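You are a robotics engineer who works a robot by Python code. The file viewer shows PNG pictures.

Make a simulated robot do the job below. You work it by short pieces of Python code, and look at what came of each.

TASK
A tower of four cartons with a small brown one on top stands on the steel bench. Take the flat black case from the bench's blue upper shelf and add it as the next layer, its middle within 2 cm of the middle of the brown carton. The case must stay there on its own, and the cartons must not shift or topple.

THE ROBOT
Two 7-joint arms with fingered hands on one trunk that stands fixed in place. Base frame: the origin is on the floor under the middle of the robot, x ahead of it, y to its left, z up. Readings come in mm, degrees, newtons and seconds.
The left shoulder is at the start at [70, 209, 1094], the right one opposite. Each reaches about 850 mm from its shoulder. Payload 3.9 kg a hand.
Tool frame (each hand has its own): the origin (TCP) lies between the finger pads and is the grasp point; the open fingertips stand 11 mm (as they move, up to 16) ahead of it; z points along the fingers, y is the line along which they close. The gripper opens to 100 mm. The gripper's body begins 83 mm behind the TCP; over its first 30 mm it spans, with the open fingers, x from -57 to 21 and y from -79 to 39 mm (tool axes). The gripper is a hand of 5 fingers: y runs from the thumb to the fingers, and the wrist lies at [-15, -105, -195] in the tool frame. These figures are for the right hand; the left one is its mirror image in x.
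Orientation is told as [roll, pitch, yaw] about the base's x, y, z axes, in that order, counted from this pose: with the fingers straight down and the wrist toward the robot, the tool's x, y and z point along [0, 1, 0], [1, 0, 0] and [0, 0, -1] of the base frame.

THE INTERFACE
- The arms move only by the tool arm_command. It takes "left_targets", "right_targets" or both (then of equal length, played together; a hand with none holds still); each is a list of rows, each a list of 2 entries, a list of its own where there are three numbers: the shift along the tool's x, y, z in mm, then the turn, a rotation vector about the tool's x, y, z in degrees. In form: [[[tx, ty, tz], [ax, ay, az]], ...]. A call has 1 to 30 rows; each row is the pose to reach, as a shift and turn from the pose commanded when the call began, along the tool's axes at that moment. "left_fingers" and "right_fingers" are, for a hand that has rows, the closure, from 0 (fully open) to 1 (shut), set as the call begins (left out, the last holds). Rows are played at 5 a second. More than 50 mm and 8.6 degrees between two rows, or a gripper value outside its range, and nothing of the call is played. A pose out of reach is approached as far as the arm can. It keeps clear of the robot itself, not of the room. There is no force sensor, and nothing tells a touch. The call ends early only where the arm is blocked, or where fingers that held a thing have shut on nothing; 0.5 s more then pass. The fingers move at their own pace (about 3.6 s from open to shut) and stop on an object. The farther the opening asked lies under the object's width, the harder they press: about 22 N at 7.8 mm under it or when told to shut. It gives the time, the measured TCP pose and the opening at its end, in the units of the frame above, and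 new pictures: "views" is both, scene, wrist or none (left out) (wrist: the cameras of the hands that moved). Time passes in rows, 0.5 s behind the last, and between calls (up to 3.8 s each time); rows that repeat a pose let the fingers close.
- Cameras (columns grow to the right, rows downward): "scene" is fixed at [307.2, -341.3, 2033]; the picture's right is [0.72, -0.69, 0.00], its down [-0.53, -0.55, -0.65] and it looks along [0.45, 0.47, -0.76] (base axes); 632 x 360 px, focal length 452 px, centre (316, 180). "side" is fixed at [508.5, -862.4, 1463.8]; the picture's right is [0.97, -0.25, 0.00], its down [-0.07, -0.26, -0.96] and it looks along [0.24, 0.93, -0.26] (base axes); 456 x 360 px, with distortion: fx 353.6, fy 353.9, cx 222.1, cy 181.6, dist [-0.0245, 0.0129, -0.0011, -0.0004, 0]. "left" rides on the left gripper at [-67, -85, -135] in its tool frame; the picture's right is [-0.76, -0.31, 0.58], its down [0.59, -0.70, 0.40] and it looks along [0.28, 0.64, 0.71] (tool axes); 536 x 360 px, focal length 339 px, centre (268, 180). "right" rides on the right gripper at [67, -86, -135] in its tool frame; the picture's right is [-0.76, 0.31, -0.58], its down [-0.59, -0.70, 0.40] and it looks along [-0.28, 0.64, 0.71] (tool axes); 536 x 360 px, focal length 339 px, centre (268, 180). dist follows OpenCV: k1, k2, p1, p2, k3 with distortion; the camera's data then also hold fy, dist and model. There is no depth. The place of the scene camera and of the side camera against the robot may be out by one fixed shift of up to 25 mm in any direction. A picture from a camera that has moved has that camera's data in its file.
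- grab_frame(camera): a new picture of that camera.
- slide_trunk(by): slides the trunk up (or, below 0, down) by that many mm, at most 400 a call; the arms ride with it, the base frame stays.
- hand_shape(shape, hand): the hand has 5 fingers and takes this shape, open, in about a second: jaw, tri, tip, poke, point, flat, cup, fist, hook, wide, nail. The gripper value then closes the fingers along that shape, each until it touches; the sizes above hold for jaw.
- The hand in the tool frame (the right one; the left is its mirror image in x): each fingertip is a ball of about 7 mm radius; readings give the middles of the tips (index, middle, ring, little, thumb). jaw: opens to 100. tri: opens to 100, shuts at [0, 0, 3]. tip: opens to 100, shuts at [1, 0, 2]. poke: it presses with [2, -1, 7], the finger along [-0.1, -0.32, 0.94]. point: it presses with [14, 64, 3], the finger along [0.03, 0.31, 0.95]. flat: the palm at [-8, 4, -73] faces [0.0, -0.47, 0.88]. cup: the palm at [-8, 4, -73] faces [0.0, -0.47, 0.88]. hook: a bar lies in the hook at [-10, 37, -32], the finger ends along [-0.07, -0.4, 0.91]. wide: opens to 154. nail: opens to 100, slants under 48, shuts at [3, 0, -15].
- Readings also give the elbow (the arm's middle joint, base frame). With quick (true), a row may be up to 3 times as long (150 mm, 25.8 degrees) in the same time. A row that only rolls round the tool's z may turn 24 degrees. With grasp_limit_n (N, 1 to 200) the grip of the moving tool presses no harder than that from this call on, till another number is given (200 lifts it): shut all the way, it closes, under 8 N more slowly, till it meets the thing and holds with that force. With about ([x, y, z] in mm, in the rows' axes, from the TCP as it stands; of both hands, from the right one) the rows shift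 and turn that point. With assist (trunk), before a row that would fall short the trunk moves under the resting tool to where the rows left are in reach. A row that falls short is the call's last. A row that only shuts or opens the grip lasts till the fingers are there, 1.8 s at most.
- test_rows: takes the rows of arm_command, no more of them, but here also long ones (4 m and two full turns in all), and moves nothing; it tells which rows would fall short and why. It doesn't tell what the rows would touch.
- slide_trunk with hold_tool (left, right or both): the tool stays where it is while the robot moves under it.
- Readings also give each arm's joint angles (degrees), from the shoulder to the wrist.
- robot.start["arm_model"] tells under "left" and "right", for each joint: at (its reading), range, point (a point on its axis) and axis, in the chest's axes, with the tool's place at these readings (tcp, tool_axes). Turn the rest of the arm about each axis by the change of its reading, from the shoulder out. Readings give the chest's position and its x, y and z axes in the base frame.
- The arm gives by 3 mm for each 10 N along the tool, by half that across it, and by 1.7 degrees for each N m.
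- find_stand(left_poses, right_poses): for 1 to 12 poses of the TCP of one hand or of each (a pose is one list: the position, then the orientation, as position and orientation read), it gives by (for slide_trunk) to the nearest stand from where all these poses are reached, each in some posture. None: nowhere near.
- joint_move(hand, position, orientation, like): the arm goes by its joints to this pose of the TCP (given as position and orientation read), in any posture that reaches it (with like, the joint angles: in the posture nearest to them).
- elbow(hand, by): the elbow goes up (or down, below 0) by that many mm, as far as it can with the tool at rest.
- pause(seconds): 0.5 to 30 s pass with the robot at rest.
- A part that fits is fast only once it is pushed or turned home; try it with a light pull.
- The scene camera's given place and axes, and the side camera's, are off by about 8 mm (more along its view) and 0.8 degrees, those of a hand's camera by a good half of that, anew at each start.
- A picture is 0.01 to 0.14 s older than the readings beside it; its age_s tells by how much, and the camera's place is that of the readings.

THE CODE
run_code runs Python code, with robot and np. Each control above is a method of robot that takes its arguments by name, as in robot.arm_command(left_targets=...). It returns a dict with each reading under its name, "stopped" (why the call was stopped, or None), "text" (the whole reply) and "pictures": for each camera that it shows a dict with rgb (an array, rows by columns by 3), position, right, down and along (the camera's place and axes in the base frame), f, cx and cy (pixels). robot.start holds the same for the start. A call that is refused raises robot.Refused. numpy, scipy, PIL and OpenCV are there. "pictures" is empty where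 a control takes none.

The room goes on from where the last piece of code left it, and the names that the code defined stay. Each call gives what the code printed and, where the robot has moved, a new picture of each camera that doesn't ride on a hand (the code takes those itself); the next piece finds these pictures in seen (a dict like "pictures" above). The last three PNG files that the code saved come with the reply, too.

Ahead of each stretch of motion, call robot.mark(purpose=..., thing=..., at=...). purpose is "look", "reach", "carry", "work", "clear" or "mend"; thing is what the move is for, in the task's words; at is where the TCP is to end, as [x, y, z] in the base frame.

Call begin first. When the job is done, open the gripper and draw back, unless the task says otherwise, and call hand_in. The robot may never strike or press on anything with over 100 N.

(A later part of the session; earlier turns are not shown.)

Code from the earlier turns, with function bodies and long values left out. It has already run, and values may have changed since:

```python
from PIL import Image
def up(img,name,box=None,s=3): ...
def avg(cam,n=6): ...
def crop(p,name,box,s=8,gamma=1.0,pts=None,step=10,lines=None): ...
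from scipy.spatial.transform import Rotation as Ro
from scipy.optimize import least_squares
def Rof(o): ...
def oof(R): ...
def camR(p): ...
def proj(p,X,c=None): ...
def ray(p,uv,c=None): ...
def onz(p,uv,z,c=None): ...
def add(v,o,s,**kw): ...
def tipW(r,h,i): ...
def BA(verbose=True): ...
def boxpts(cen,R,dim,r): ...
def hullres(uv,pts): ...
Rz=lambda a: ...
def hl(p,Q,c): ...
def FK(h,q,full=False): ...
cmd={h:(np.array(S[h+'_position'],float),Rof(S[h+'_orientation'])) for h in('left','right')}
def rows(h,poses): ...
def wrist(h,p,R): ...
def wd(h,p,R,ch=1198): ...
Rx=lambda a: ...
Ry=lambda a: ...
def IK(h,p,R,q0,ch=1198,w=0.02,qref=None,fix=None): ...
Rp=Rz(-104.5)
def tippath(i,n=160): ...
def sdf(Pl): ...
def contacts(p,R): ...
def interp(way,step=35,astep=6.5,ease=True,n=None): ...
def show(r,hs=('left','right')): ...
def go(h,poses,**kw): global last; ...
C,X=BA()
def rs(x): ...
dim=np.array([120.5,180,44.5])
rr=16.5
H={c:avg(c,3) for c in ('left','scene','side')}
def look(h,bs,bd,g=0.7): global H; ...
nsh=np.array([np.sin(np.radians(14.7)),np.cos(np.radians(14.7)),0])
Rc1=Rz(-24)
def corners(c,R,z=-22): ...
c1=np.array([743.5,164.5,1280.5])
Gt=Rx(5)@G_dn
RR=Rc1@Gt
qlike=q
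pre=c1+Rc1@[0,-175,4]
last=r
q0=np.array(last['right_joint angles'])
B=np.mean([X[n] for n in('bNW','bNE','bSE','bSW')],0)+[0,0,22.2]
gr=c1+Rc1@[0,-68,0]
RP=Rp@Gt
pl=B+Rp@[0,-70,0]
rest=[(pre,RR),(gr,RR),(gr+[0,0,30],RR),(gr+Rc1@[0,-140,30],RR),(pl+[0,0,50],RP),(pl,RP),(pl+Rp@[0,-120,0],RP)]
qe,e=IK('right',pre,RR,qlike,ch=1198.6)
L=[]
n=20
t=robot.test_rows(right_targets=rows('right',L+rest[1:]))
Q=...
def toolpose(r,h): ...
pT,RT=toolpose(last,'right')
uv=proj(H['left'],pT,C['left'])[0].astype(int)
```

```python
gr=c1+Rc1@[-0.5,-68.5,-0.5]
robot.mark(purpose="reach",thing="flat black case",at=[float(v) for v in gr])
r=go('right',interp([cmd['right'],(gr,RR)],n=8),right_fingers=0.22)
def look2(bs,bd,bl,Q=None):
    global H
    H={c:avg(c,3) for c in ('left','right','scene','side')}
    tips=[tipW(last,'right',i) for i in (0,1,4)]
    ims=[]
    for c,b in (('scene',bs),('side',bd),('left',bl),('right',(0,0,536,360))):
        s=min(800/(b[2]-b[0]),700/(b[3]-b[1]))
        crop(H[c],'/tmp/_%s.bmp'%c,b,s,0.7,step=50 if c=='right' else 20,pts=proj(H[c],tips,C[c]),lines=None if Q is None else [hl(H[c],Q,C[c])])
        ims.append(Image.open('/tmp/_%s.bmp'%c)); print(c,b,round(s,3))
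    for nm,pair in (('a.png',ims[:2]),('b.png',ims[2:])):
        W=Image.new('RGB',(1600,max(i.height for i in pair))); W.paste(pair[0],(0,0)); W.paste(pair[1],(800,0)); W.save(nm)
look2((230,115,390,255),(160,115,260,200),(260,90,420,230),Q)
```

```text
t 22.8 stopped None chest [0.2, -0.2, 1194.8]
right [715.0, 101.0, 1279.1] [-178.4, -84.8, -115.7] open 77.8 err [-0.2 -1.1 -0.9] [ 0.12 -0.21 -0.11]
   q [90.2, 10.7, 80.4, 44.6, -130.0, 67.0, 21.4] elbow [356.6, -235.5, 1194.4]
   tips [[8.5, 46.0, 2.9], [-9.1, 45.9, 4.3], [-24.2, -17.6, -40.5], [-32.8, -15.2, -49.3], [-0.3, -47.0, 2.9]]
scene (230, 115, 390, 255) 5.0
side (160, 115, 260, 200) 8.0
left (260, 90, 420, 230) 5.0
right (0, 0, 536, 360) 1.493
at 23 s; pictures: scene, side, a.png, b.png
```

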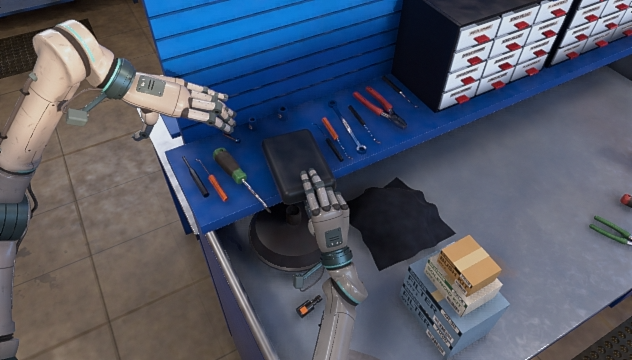

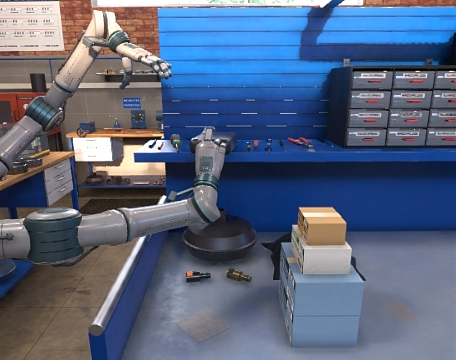

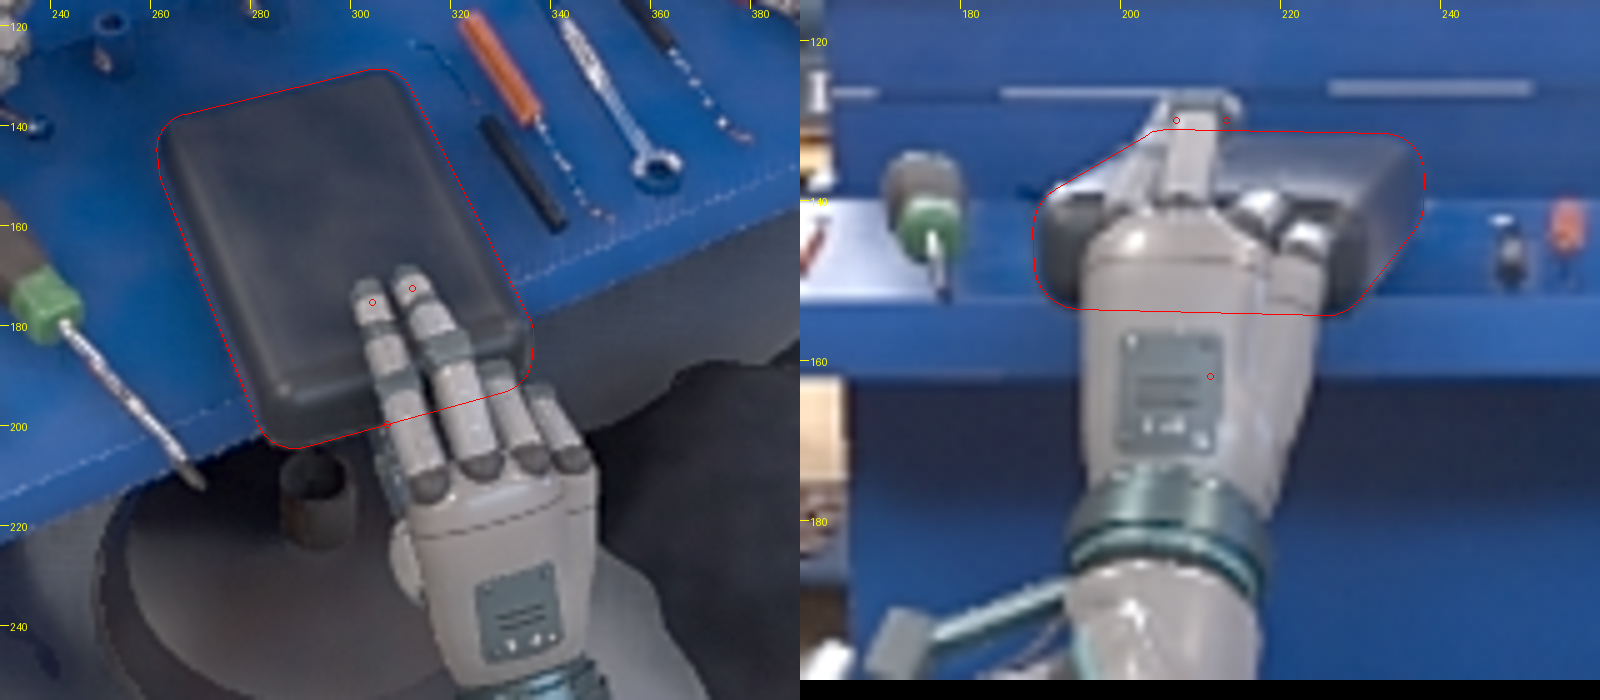

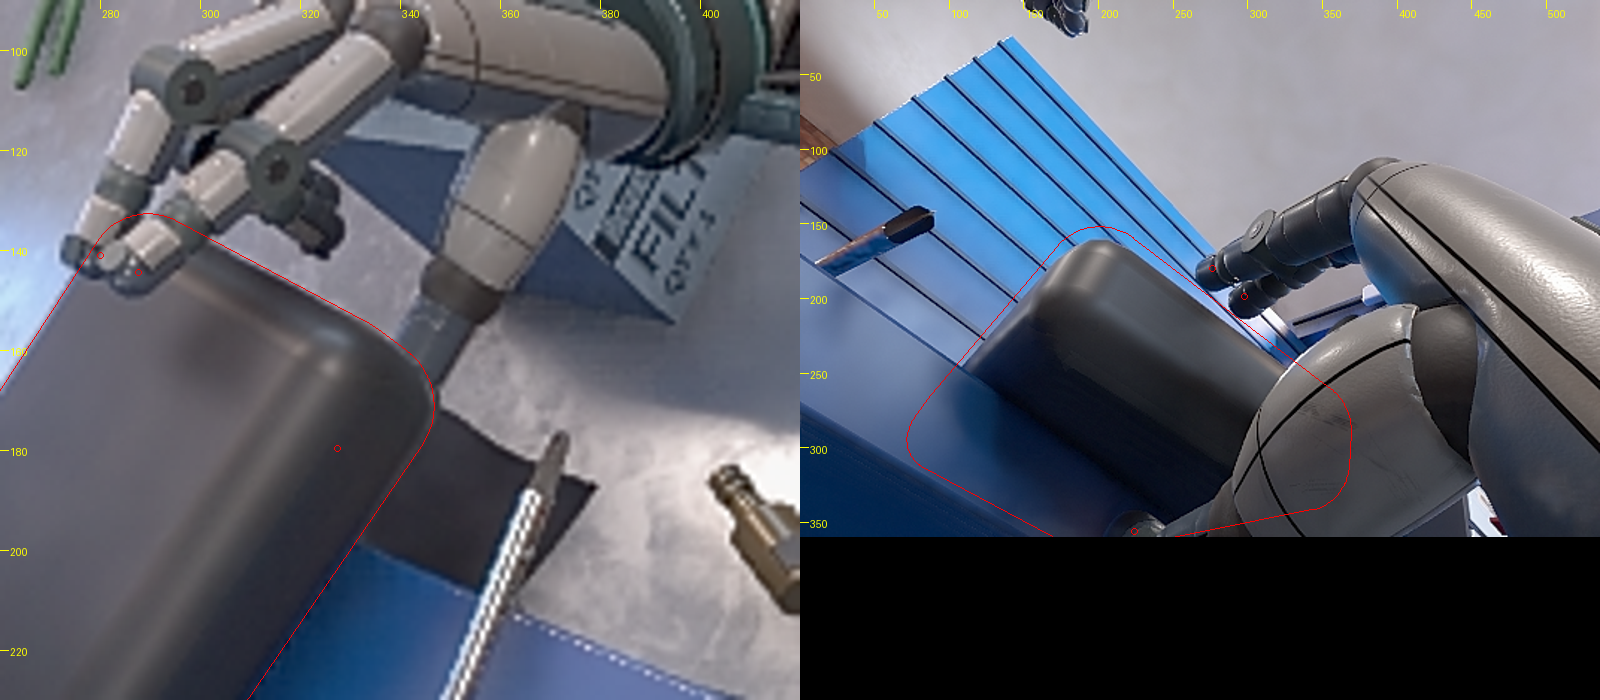

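```python
Hopen=H
r=go('right',[cmd['right']],right_fingers=1.0)
look2((230,115,390,255),(160,115,260,200),(210,90,420,290),Q)
Hclosed=H; rclosed=r
print(np.array([Rc1.T@(tipW(r,'right',i)-c1) for i in range(5)]).round(1))
```

```text
t 25.3 stopped None chest [-0.6, 0.2, 1195.9]
right [715.3, 101.6, 1281.3] [-178.0, -85.0, -115.8] open 35.0 err [ 0.1 -0.5  1.3] [-0.07 -0.16  0.19]
   q [90.3, 10.6, 80.4, 44.3, -130.0, 66.9, 21.6] elbow [359.4, -232.7, 1192.6]
   tips [[7.9, 25.6, 3.9], [-9.4, 24.5, 3.5], [-23.1, -17.6, -45.8], [-30.9, -17.9, -56.9], [0.1, -28.5, 3.1]]
scene (230, 115, 390, 255) 5.0
side (160, 115, 260, 200) 8.0
left (210, 90, 420, 290) 3.5
right (0, 0, 536, 360) 1.493
[[  -8.2  -67.3   26.6]
 [   9.1  -67.5   25.5]
 [  23.1 -112.9  -20.7]
 [  31.  -124.   -21.9]
 [  -0.2  -63.4  -27.3]]
at 25 s; pictures: scene, side, a.png, b.png
```

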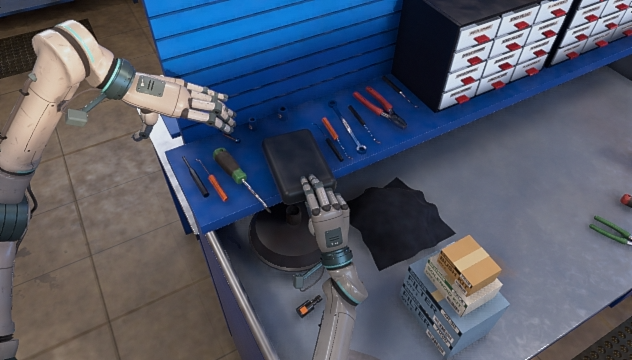

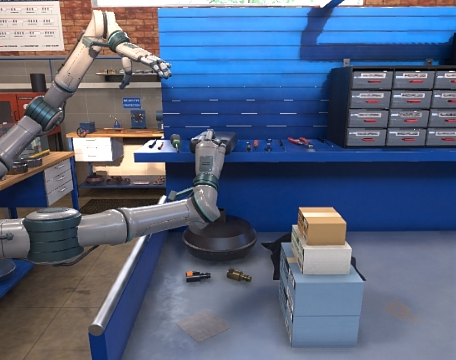

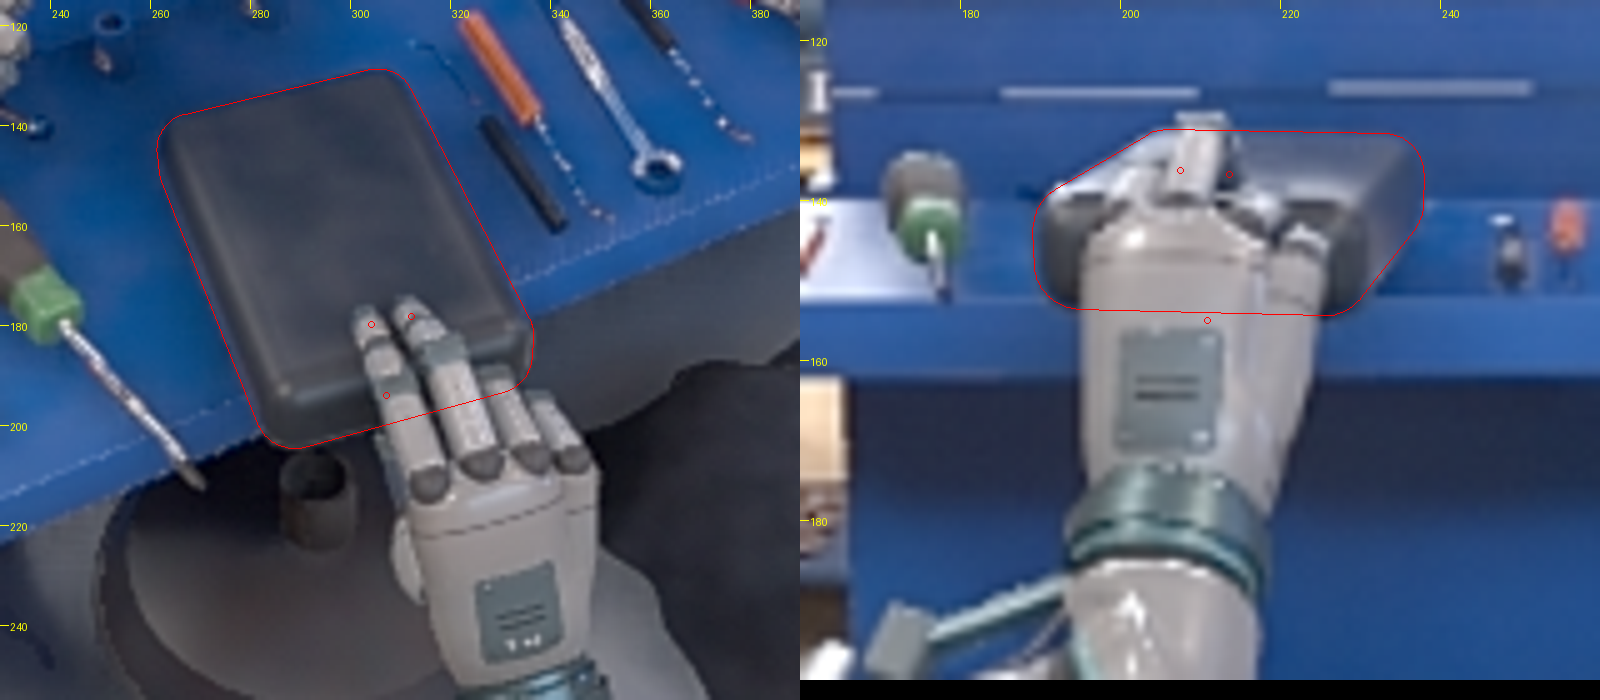

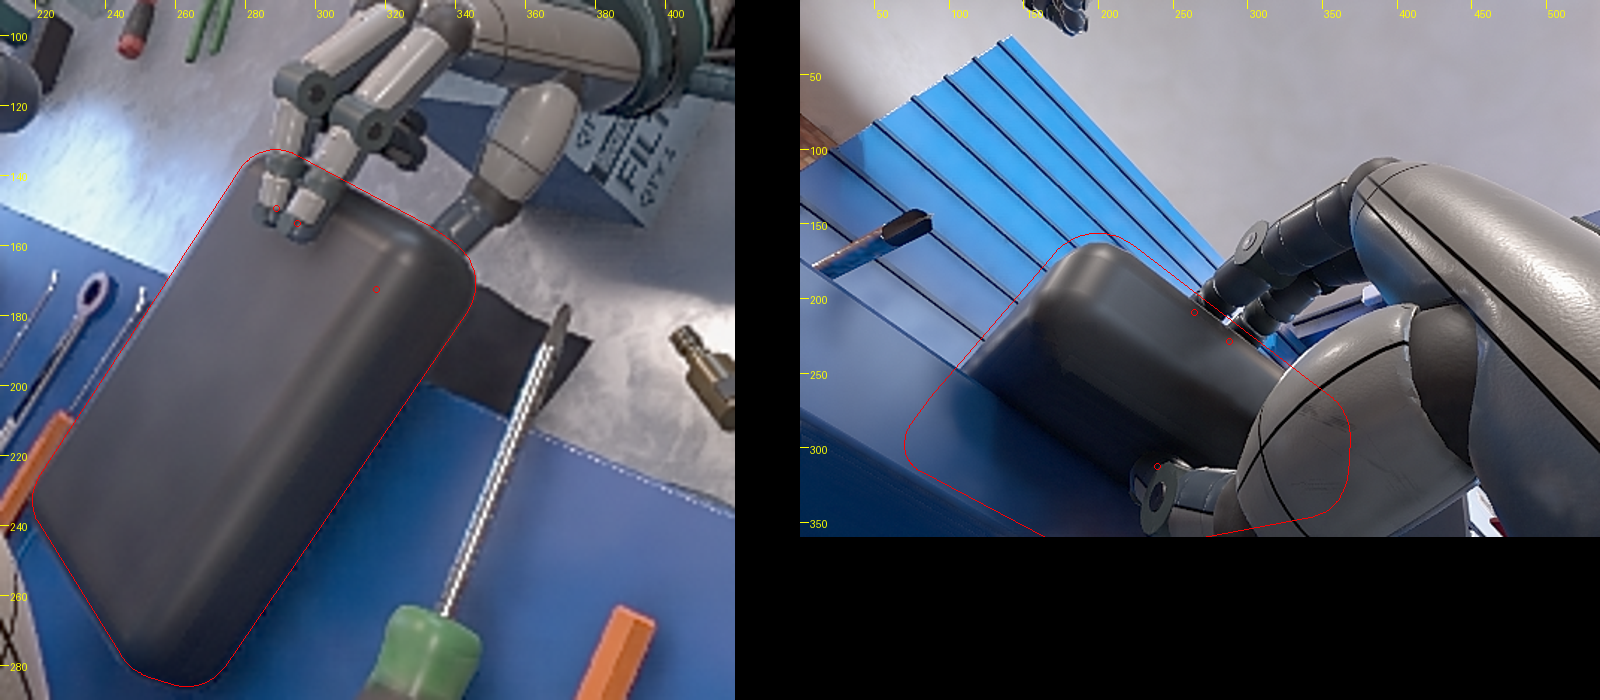

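```python
pT,RT=toolpose(rclosed,'right')
c_t=RT.T@(c1-[0,0,0.5]-pT); R_t=RT.T@Rc1
def casepose(r):
    p,R=toolpose(r,'right'); return p+R@c_t,R@R_t
robot.mark(purpose="carry",thing="flat black case",at=[float(v) for v in pl])
r=go('right',interp([cmd['right'],(gr+[0,0,25],RR)],n=5))
Q=boxpts(*casepose(r),dim,rr)
look2((230,105,390,245),(160,105,260,190),(200,90,410,290),Q)
```

```text
t 27.4 stopped None chest [1.3, 0.2, 1195.2]
right [716.0, 100.8, 1302.8] [-178.8, -85.5, -115.0] open 33.1 err [ 0.8 -1.3 -2.2] [-0.5   0.12  0.2 ]
   q [92.0, 11.9, 82.4, 46.3, -130.2, 63.2, 23.7] elbow [360.7, -239.2, 1201.2]
   tips [[9.0, 24.5, 4.2], [-8.4, 23.3, 3.7], [-23.0, -19.5, -55.2], [-32.4, -16.2, -63.3], [-0.1, -31.4, 2.4]]
scene (230, 105, 390, 245) 5.0
side (160, 105, 260, 190) 8.0
left (200, 90, 410, 290) 3.5
right (0, 0, 536, 360) 1.493
at 27 s; pictures: scene, side, a.png, b.png
```

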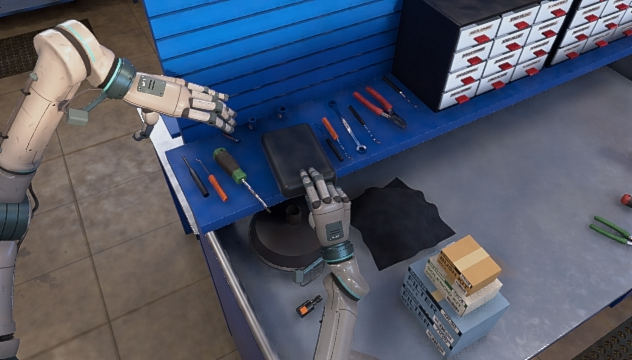

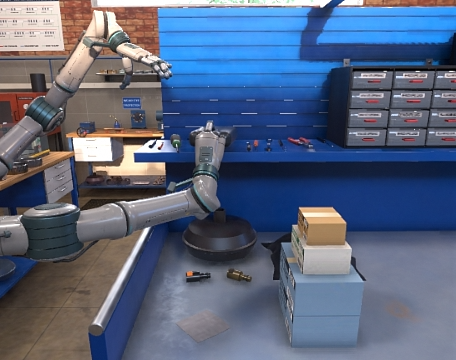

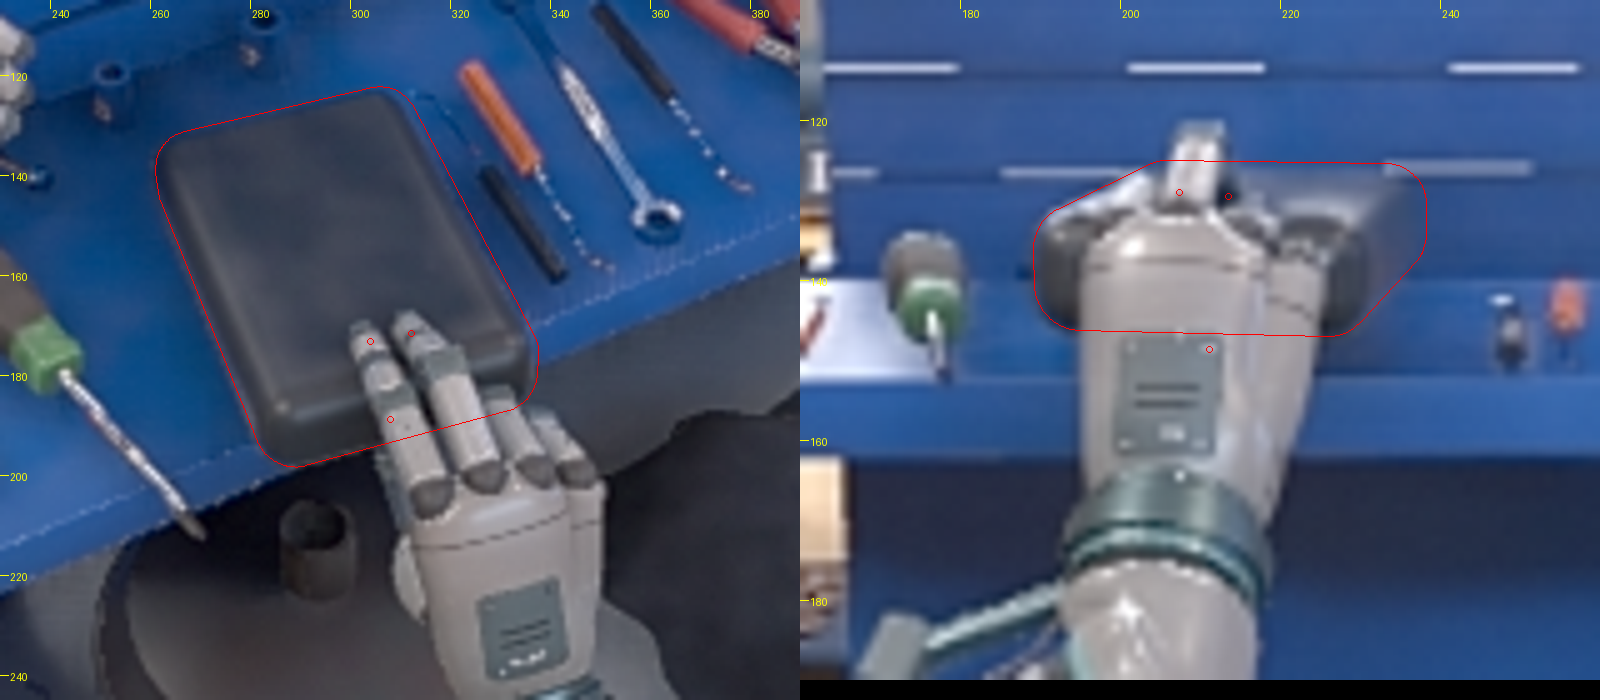

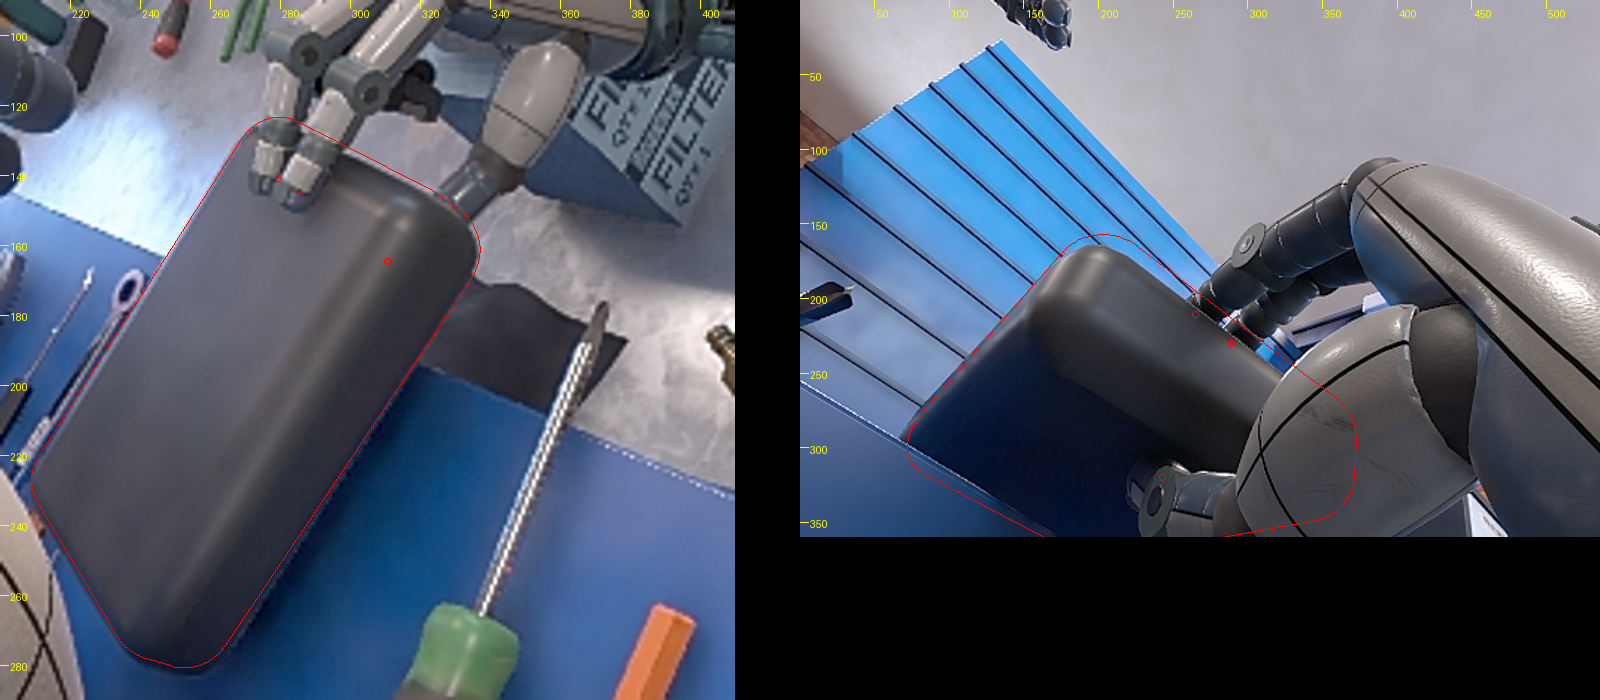

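```python
from scipy.interpolate import PchipInterpolator
Hlift=H
Btop=np.mean([X[n] for n in('bNW','bNE','bSE','bSW')],0)
hovp=Btop+Rp@[0,-70.5,21+3+27]
w0=wrist('right',*cmd['right']); w1=wrist('right',hovp,RP); print(w0,w1)
ts=[0,0.25,0.55,0.8,1]
Wk=np.array([w0,[632,-128,w0[2]+14],[622,-160,w0[2]+4],[632,-165,w0[2]-38],w1]); Yk=[-24,-36,-64,-90,-104.5]
fw=PchipInterpolator(ts,Wk); fy=PchipInterpolator(ts,Yk)
path=[]; n=24
for k in range(1,n+1):
    t=k/n; t=0.3*t+0.7*(3*t*t-2*t**3)
    R=Rz(float(fy(t)))@Gt; p=fw(t)-R@[-15,-105,-195]; path.append((p,R))
for p,R in path[::2]+path[-1:]:
    K=corners(p+R@c_t,R@R_t); print((p+R@c_t).round(0),'over shelf',round(((K-X['sT'])@nsh).max()),'bottom',round(K[:,2].min()))
t=robot.test_rows(right_targets=rows('right',path)); print(t['text'][:60])
ok=all(((corners(p+R@c_t,R@R_t)-X['sT'])@nsh).max()<-15 or corners(p+R@c_t,R@R_t)[:,2].min()>1279 for p,R in path); print(ok)
if ok and 'every row is in reach' in t['text']:
    robot.mark(purpose="carry",thing="flat black case",at=[float(v) for v in hovp-[0,0,28]])
    r=go('right',path)
    Q=boxpts(*casepose(r),dim,rr)
    look2((385,190,545,330),(250,160,390,270),(280,0,420,120),Q)
```

```text
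[ 653.59530665  -73.07885079 1183.40418686] [ 642.4113802  -163.45531866 1100.13778357]
[ 744.  160. 1305.] over shelf 131 bottom 1283
[ 746.  143. 1310.] over shelf 117 bottom 1288
[ 753.  120. 1315.] over shelf 98 bottom 1292
[ 766.   92. 1318.] over shelf 77 bottom 1295
[ 789.   57. 1317.] over shelf 52 bottom 1295
[ 818.   11. 1313.] over shelf 15 bottom 1291
[ 845.  -38. 1307.] over shelf -30 bottom 1285
[ 869.  -90. 1293.] over shelf -83 bottom 1270
[ 883. -138. 1272.] over shelf -137 bottom 1250
[ 889. -172. 1254.] over shelf -178 bottom 1231
[ 891. -195. 1237.] over shelf -208 bottom 1215
[ 892. -209. 1224.] over shelf -226 bottom 1202
[ 892. -213. 1220.] over shelf -231 bottom 1198
every row is in reach
right fingertips at the last pose, as 
True
t 32.6 stopped None chest [1.0, 0.0, 1198.4]
right [825.4, -196.2, 1219.7] [178.3, -84.9, 167.3] open 34.9 err [ 0.  -0.9 -2. ] [ 0.12 -0.13  0.11]
   q [68.0, 23.0, 114.8, 55.2, -96.3, 65.6, -71.8] elbow [332.2, -299.0, 1107.1]
   tips [[9.0, 22.4, 3.6], [-9.9, 23.5, 3.2], [-23.0, -19.5, -55.2], [-32.4, -16.2, -63.3], [-0.1, -31.4, 2.4]]
scene (385, 190, 545, 330) 5.0
side (250, 160, 390, 270) 5.714
left (280, 0, 420, 120) 5.714
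right (0, 0, 536, 360) 1.493
at 33 s; pictures: scene, side, a.png, b.png
```

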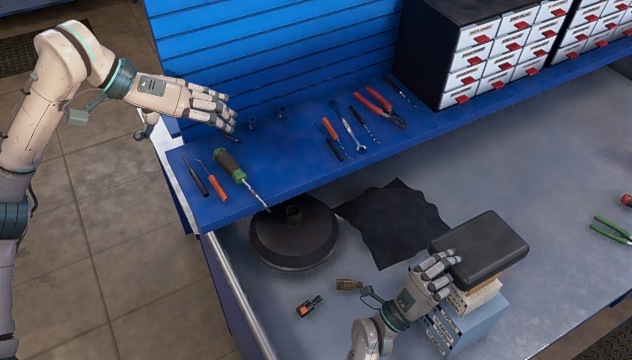

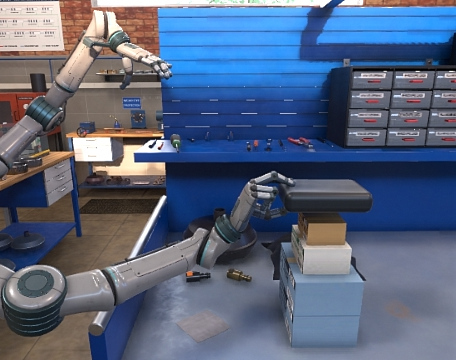

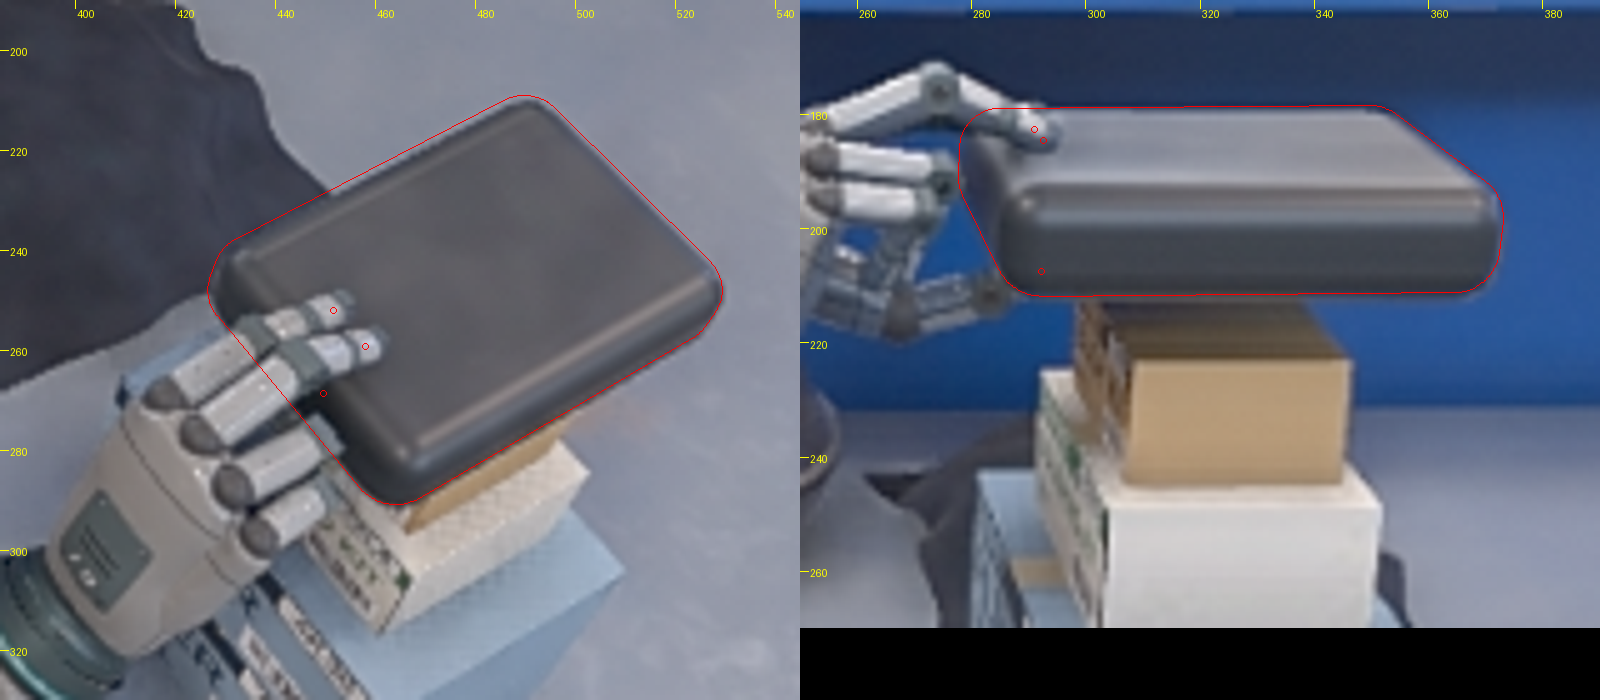

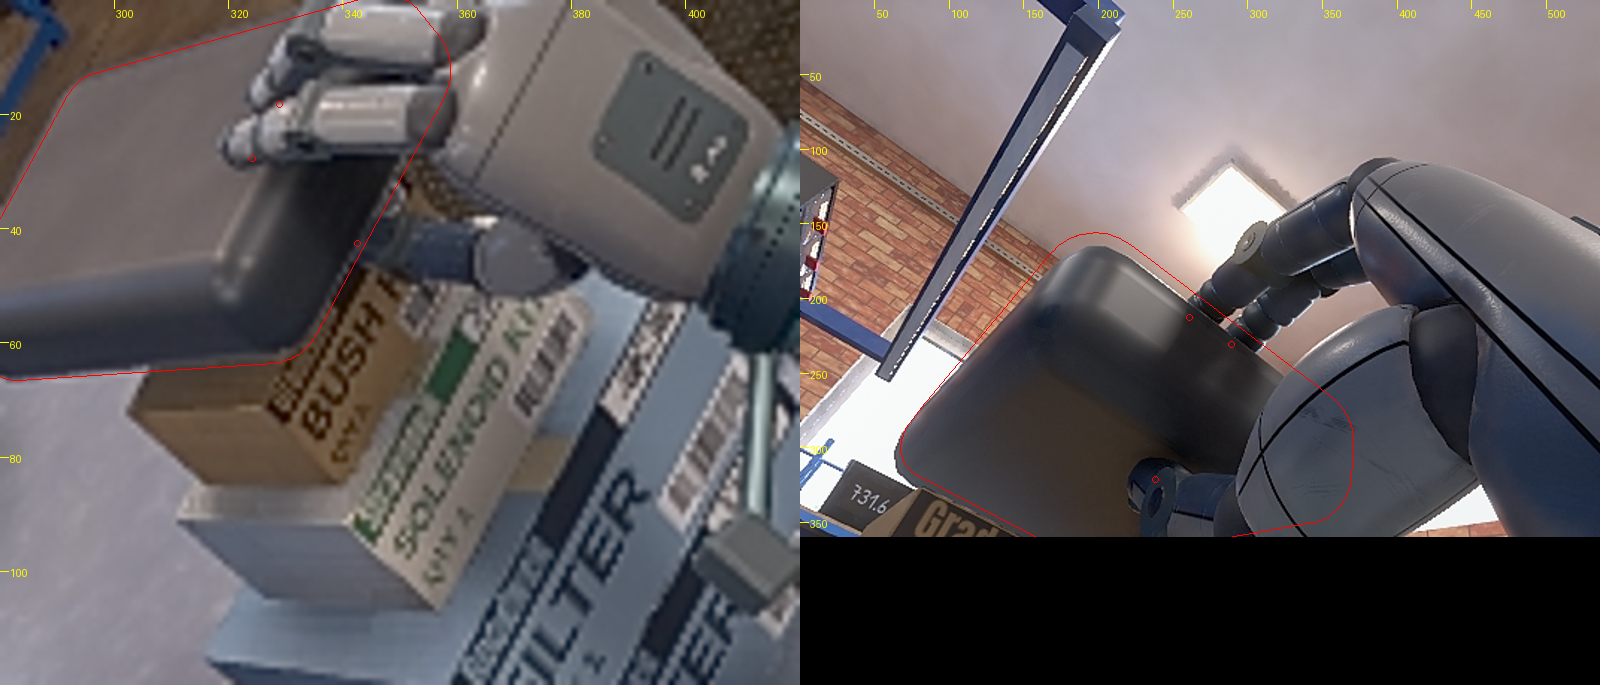

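```python
robot.mark(purpose="carry",thing="flat black case",at=[float(v) for v in hovp-[0,0,28]])
r=robot.elbow(hand='right',by=110); last=r; show(r,('right',))
Q=boxpts(*casepose(r),dim,rr)
H={c:avg(c,6) for c in ('left','right','scene','side')}
crop(H['scene'],'a.png',(410,200,540,320),9,0.7)
crop(H['side'],'b.png',(255,165,385,260),10,0.7)
crop(H['right'],'c.png',(30,150,330,360),4.5,0.6,step=20)
```

```text
t 34.5 stopped None chest [1.0, -0.3, 1197.7]
right [825.8, -194.7, 1221.1] [-179.0, -85.0, 164.5] open 34.9 err [ 0.4  0.6 -0.6] [-0.08  0.02 -0.  ]
   q [97.5, 20.3, 53.7, 55.4, -59.1, 89.6, -66.0] elbow [345.1, -283.1, 1217.1]
   tips [[9.0, 22.4, 3.6], [-9.9, 23.5, 3.2], [-23.0, -19.5, -55.2], [-32.4, -16.2, -63.3], [-0.1, -31.4, 2.4]]
at 34 s; pictures: scene, side, a.png, b.png, c.png
```

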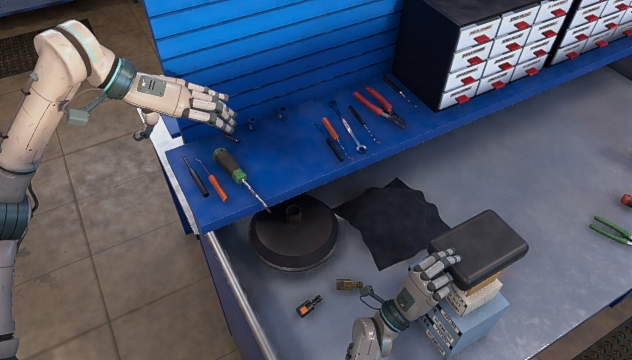

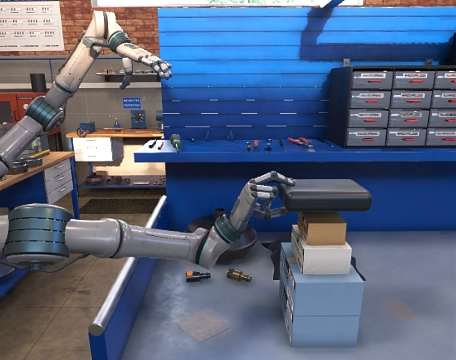

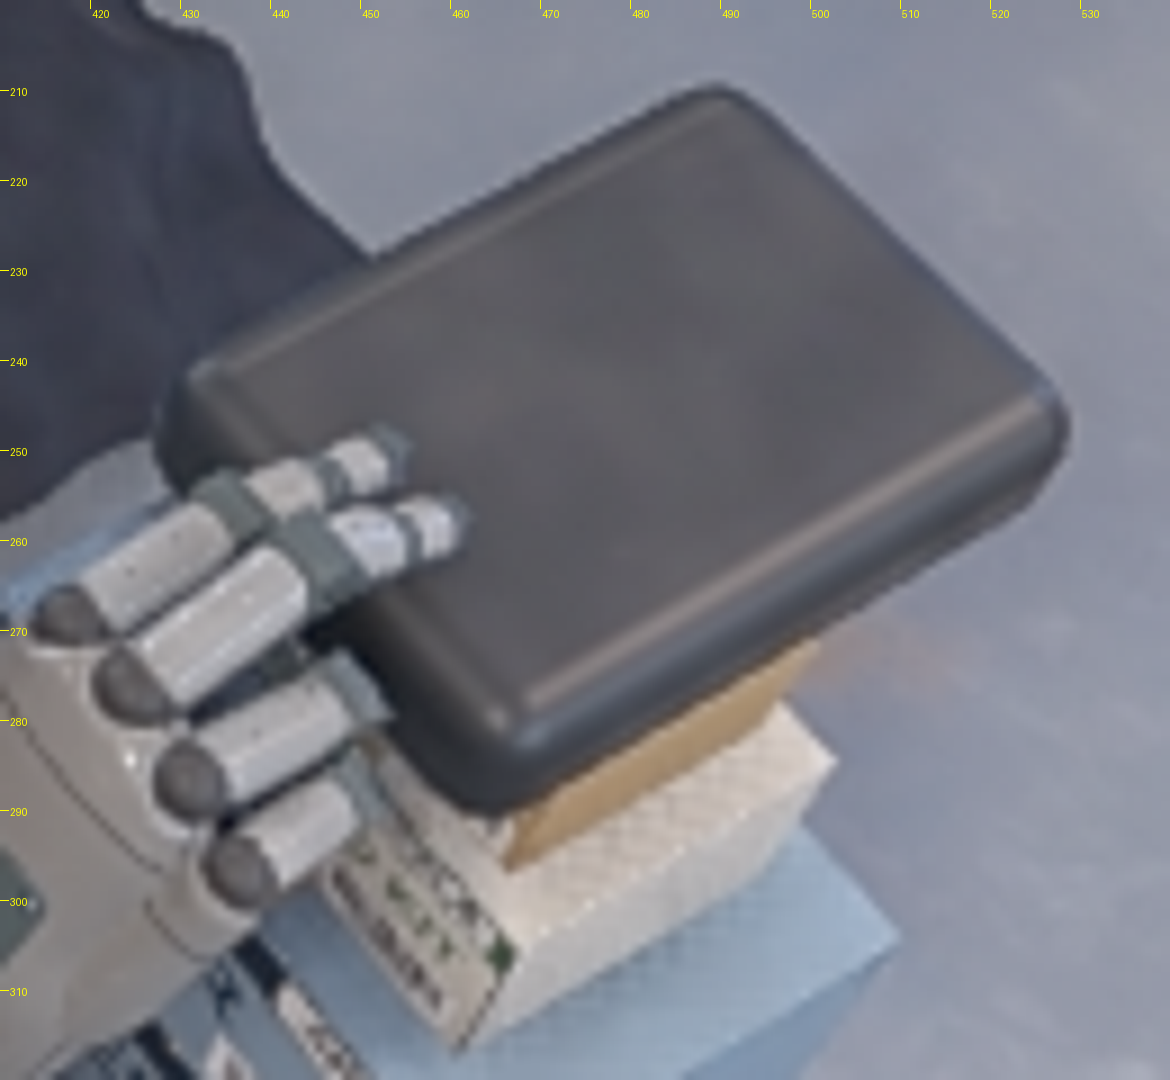

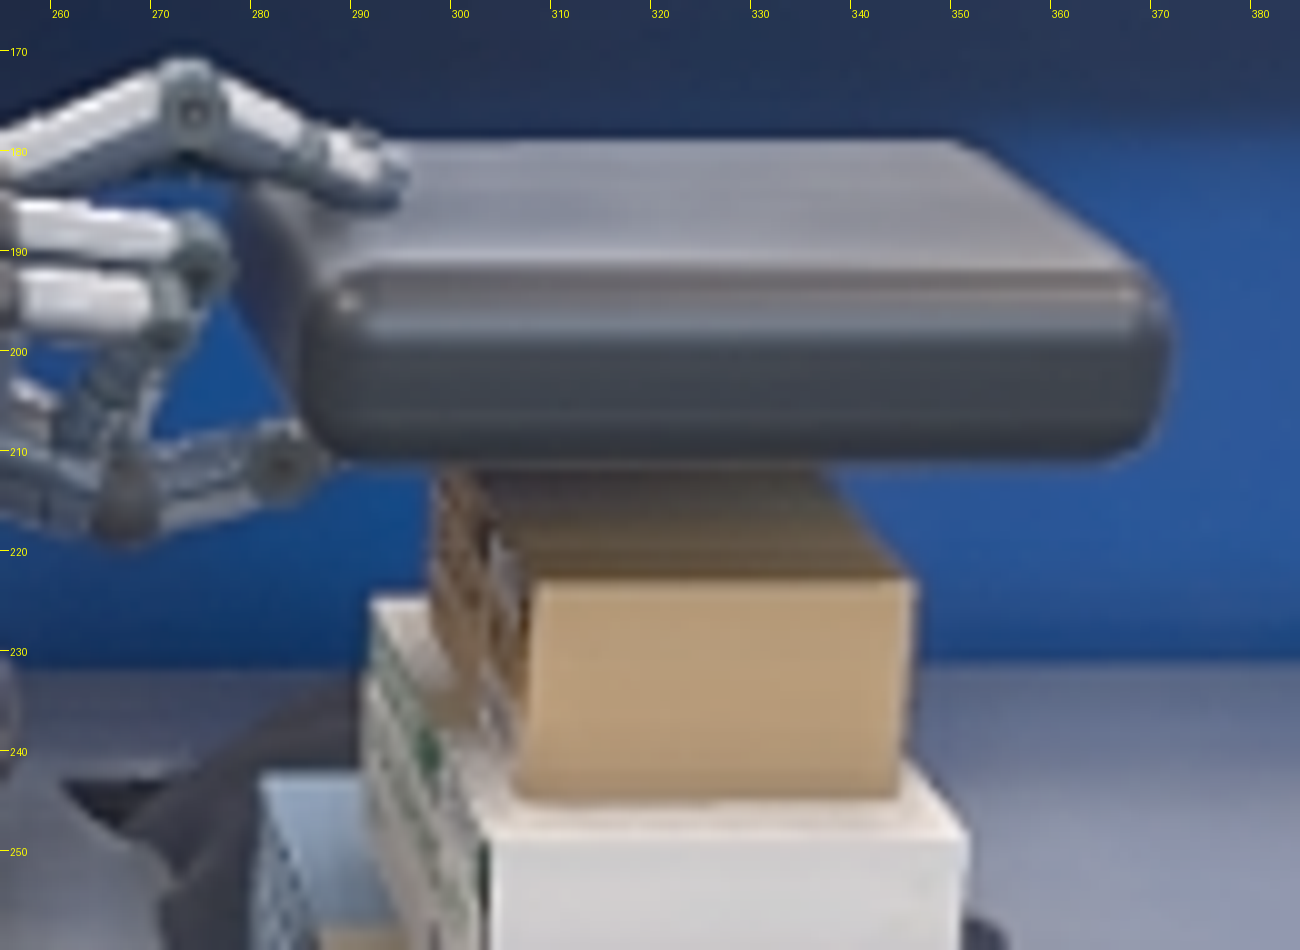

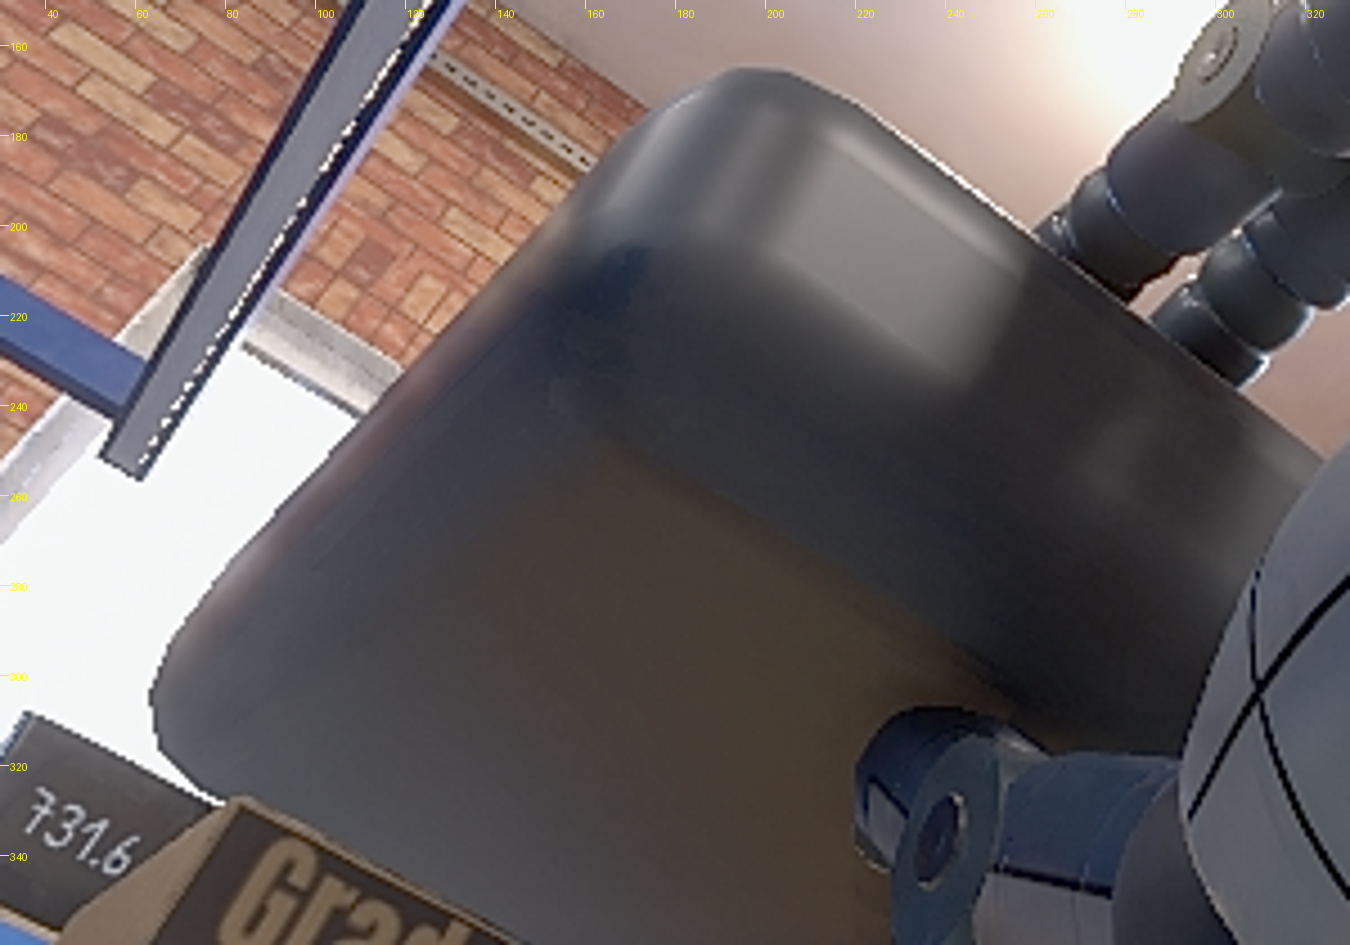

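```python
sil2={'scene':[(410+x/9,200+y/9) for x,y in [(420,232),(540,165),(670,95),(715,83),(750,96),(830,170),(940,275),(1045,375),(1071,425),(1055,475),(1020,520),(920,580),(800,648),(660,730),(540,800),(490,818),(445,798),(400,745),(155,440),(172,385),(260,320)]],
'side':[(255+x/10,165+y/10) for x,y in [(450,142),(700,140),(940,140),(985,155),(1070,215),(1150,272),(1174,330),(1165,410),(1145,450),(1090,468),(900,467),(700,466),(400,464),(325,442),(290,400),(250,335),(230,290)]],
'right':[(30+x/4.5,150+y/4.5) for x,y in [(200,788),(160,748),(150,700),(178,630),(260,532),(400,372),(540,232),(640,120),(725,72),(790,72),(860,103),(1000,208),(1300,440)]]}
def fit(sil2,H,x0,fixdim=None):
    def rs(x):
        Q=boxpts(x[:3],Rp@Ro.from_rotvec(np.radians(x[3:6])).as_matrix(),x[6:9],x[9]); r=[]
        for c in sil2:
            cc_=C[c]+np.r_[x[10:13],0,0,0] if c=='right' else C[c]
            r+=list(hullres(proj(H[c],Q,cc_),sil2[c])/(1.2 if c=='right' else 0.35))
        r+=list((x[6:10]-[119,179,43,15.5])/1.5)+list(x[10:13]/4)
        return np.array(r)
    def jac(x):
        return np.array([(rs(x+e*0.05)-rs(x-e*0.05))/0.1 for e in np.eye(len(x))]).T
    s=least_squares(rs,x0,jac=jac,max_nfev=15)
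    print(s.x.round(1),'rms',s.fun.std().round(2),'sd',np.sqrt(np.diag(np.linalg.inv(s.jac.T@s.jac))).round(1))
    print('offset from carton (w,l)',(Rp.T@(s.x[:3]-Btop))[:2].round(1),'gap',(s.x[2]-s.x[8]/2-Btop[2]).round(1)); return s.x
xf=fit(sil2,H,np.r_[casepose(last)[0],0,0,0,119,179,43,15.5,0,0,0])
print('carton NW in right cam',proj(H['right'],X['bNW'],C['right']+np.r_[xf[10:13],0,0,0]),(30+238/4.5,150+797/4.5))
print('thumb rel. carton top middle',Rp.T@(tipW(last,'right',4)-Btop),[ (Rp.T@(tipW(last,'right',i)-Btop)).round(1) for i in (0,1)])
```

```text
[ 8.9190e+02 -2.1400e+02  1.2182e+03 -8.0000e-01 -4.0000e-01  8.0000e-01
  1.1920e+02  1.7800e+02  4.4700e+01  1.5500e+01  1.5000e+00 -3.5000e+00
 -9.0000e-01] rms 0.68 sd [0.3 0.2 0.3 0.3 0.4 0.2 0.5 0.8 0.7 0.7 1.  0.4 1.9]
offset from carton (w,l) [ 1.5 -1.4] gap 25.1
carton NW in right cam [[ 84.56676369 324.17066004]] (82.88888888888889, 327.1111111111111)
thumb rel. carton top middle [ -0.51977651 -65.10917324  19.2951838 ] [array([ -9.7, -68.6,  73. ]), array([  9.2, -69.1,  74.1])]
at 34 s; pictures: none, as the robot has not moved
```

```python
Hhov=H
p0,Rr=cmd['right']
ds=[4,10,16,20.5,23.5,25.5,27,28.3]
path=[(p0+Rp@[-1.0*min(d/16,1),0,0]-[0,0,d],Rp@Rx(0.3*min(d/16,1))@Gt) for d in ds]
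robot.mark(purpose="carry",thing="flat black case",at=[float(v) for v in path[-1][0]])
r=go('right',path)
H={c:avg(c,6) for c in ('left','right','scene','side')}
crop(H['scene'],'a.png',(410,200,540,320),9,0.7)
crop(H['side'],'b.png',(255,165,385,260),10,0.7)
crop(H['right'],'c.png',(30,150,330,360),4.5,0.6,step=20)
```

```text
t 36.4 stopped None chest [0.3, -0.0, 1197.2]
right [826.3, -195.9, 1194.7] [-179.5, -84.7, 165.1] open 35.2 err [ 0.7 -1.6  1.3] [-0.04  0.01  0.1 ]
   q [94.2, 18.2, 52.4, 51.6, -60.3, 91.7, -64.4] elbow [353.8, -275.8, 1199.0]
   tips [[8.4, 23.8, 4.2], [-8.5, 23.7, 3.7], [-23.0, -19.5, -55.2], [-32.4, -16.2, -63.3], [-0.1, -30.3, 3.0]]
at 36 s; pictures: scene, side, a.png, b.png, c.png
```

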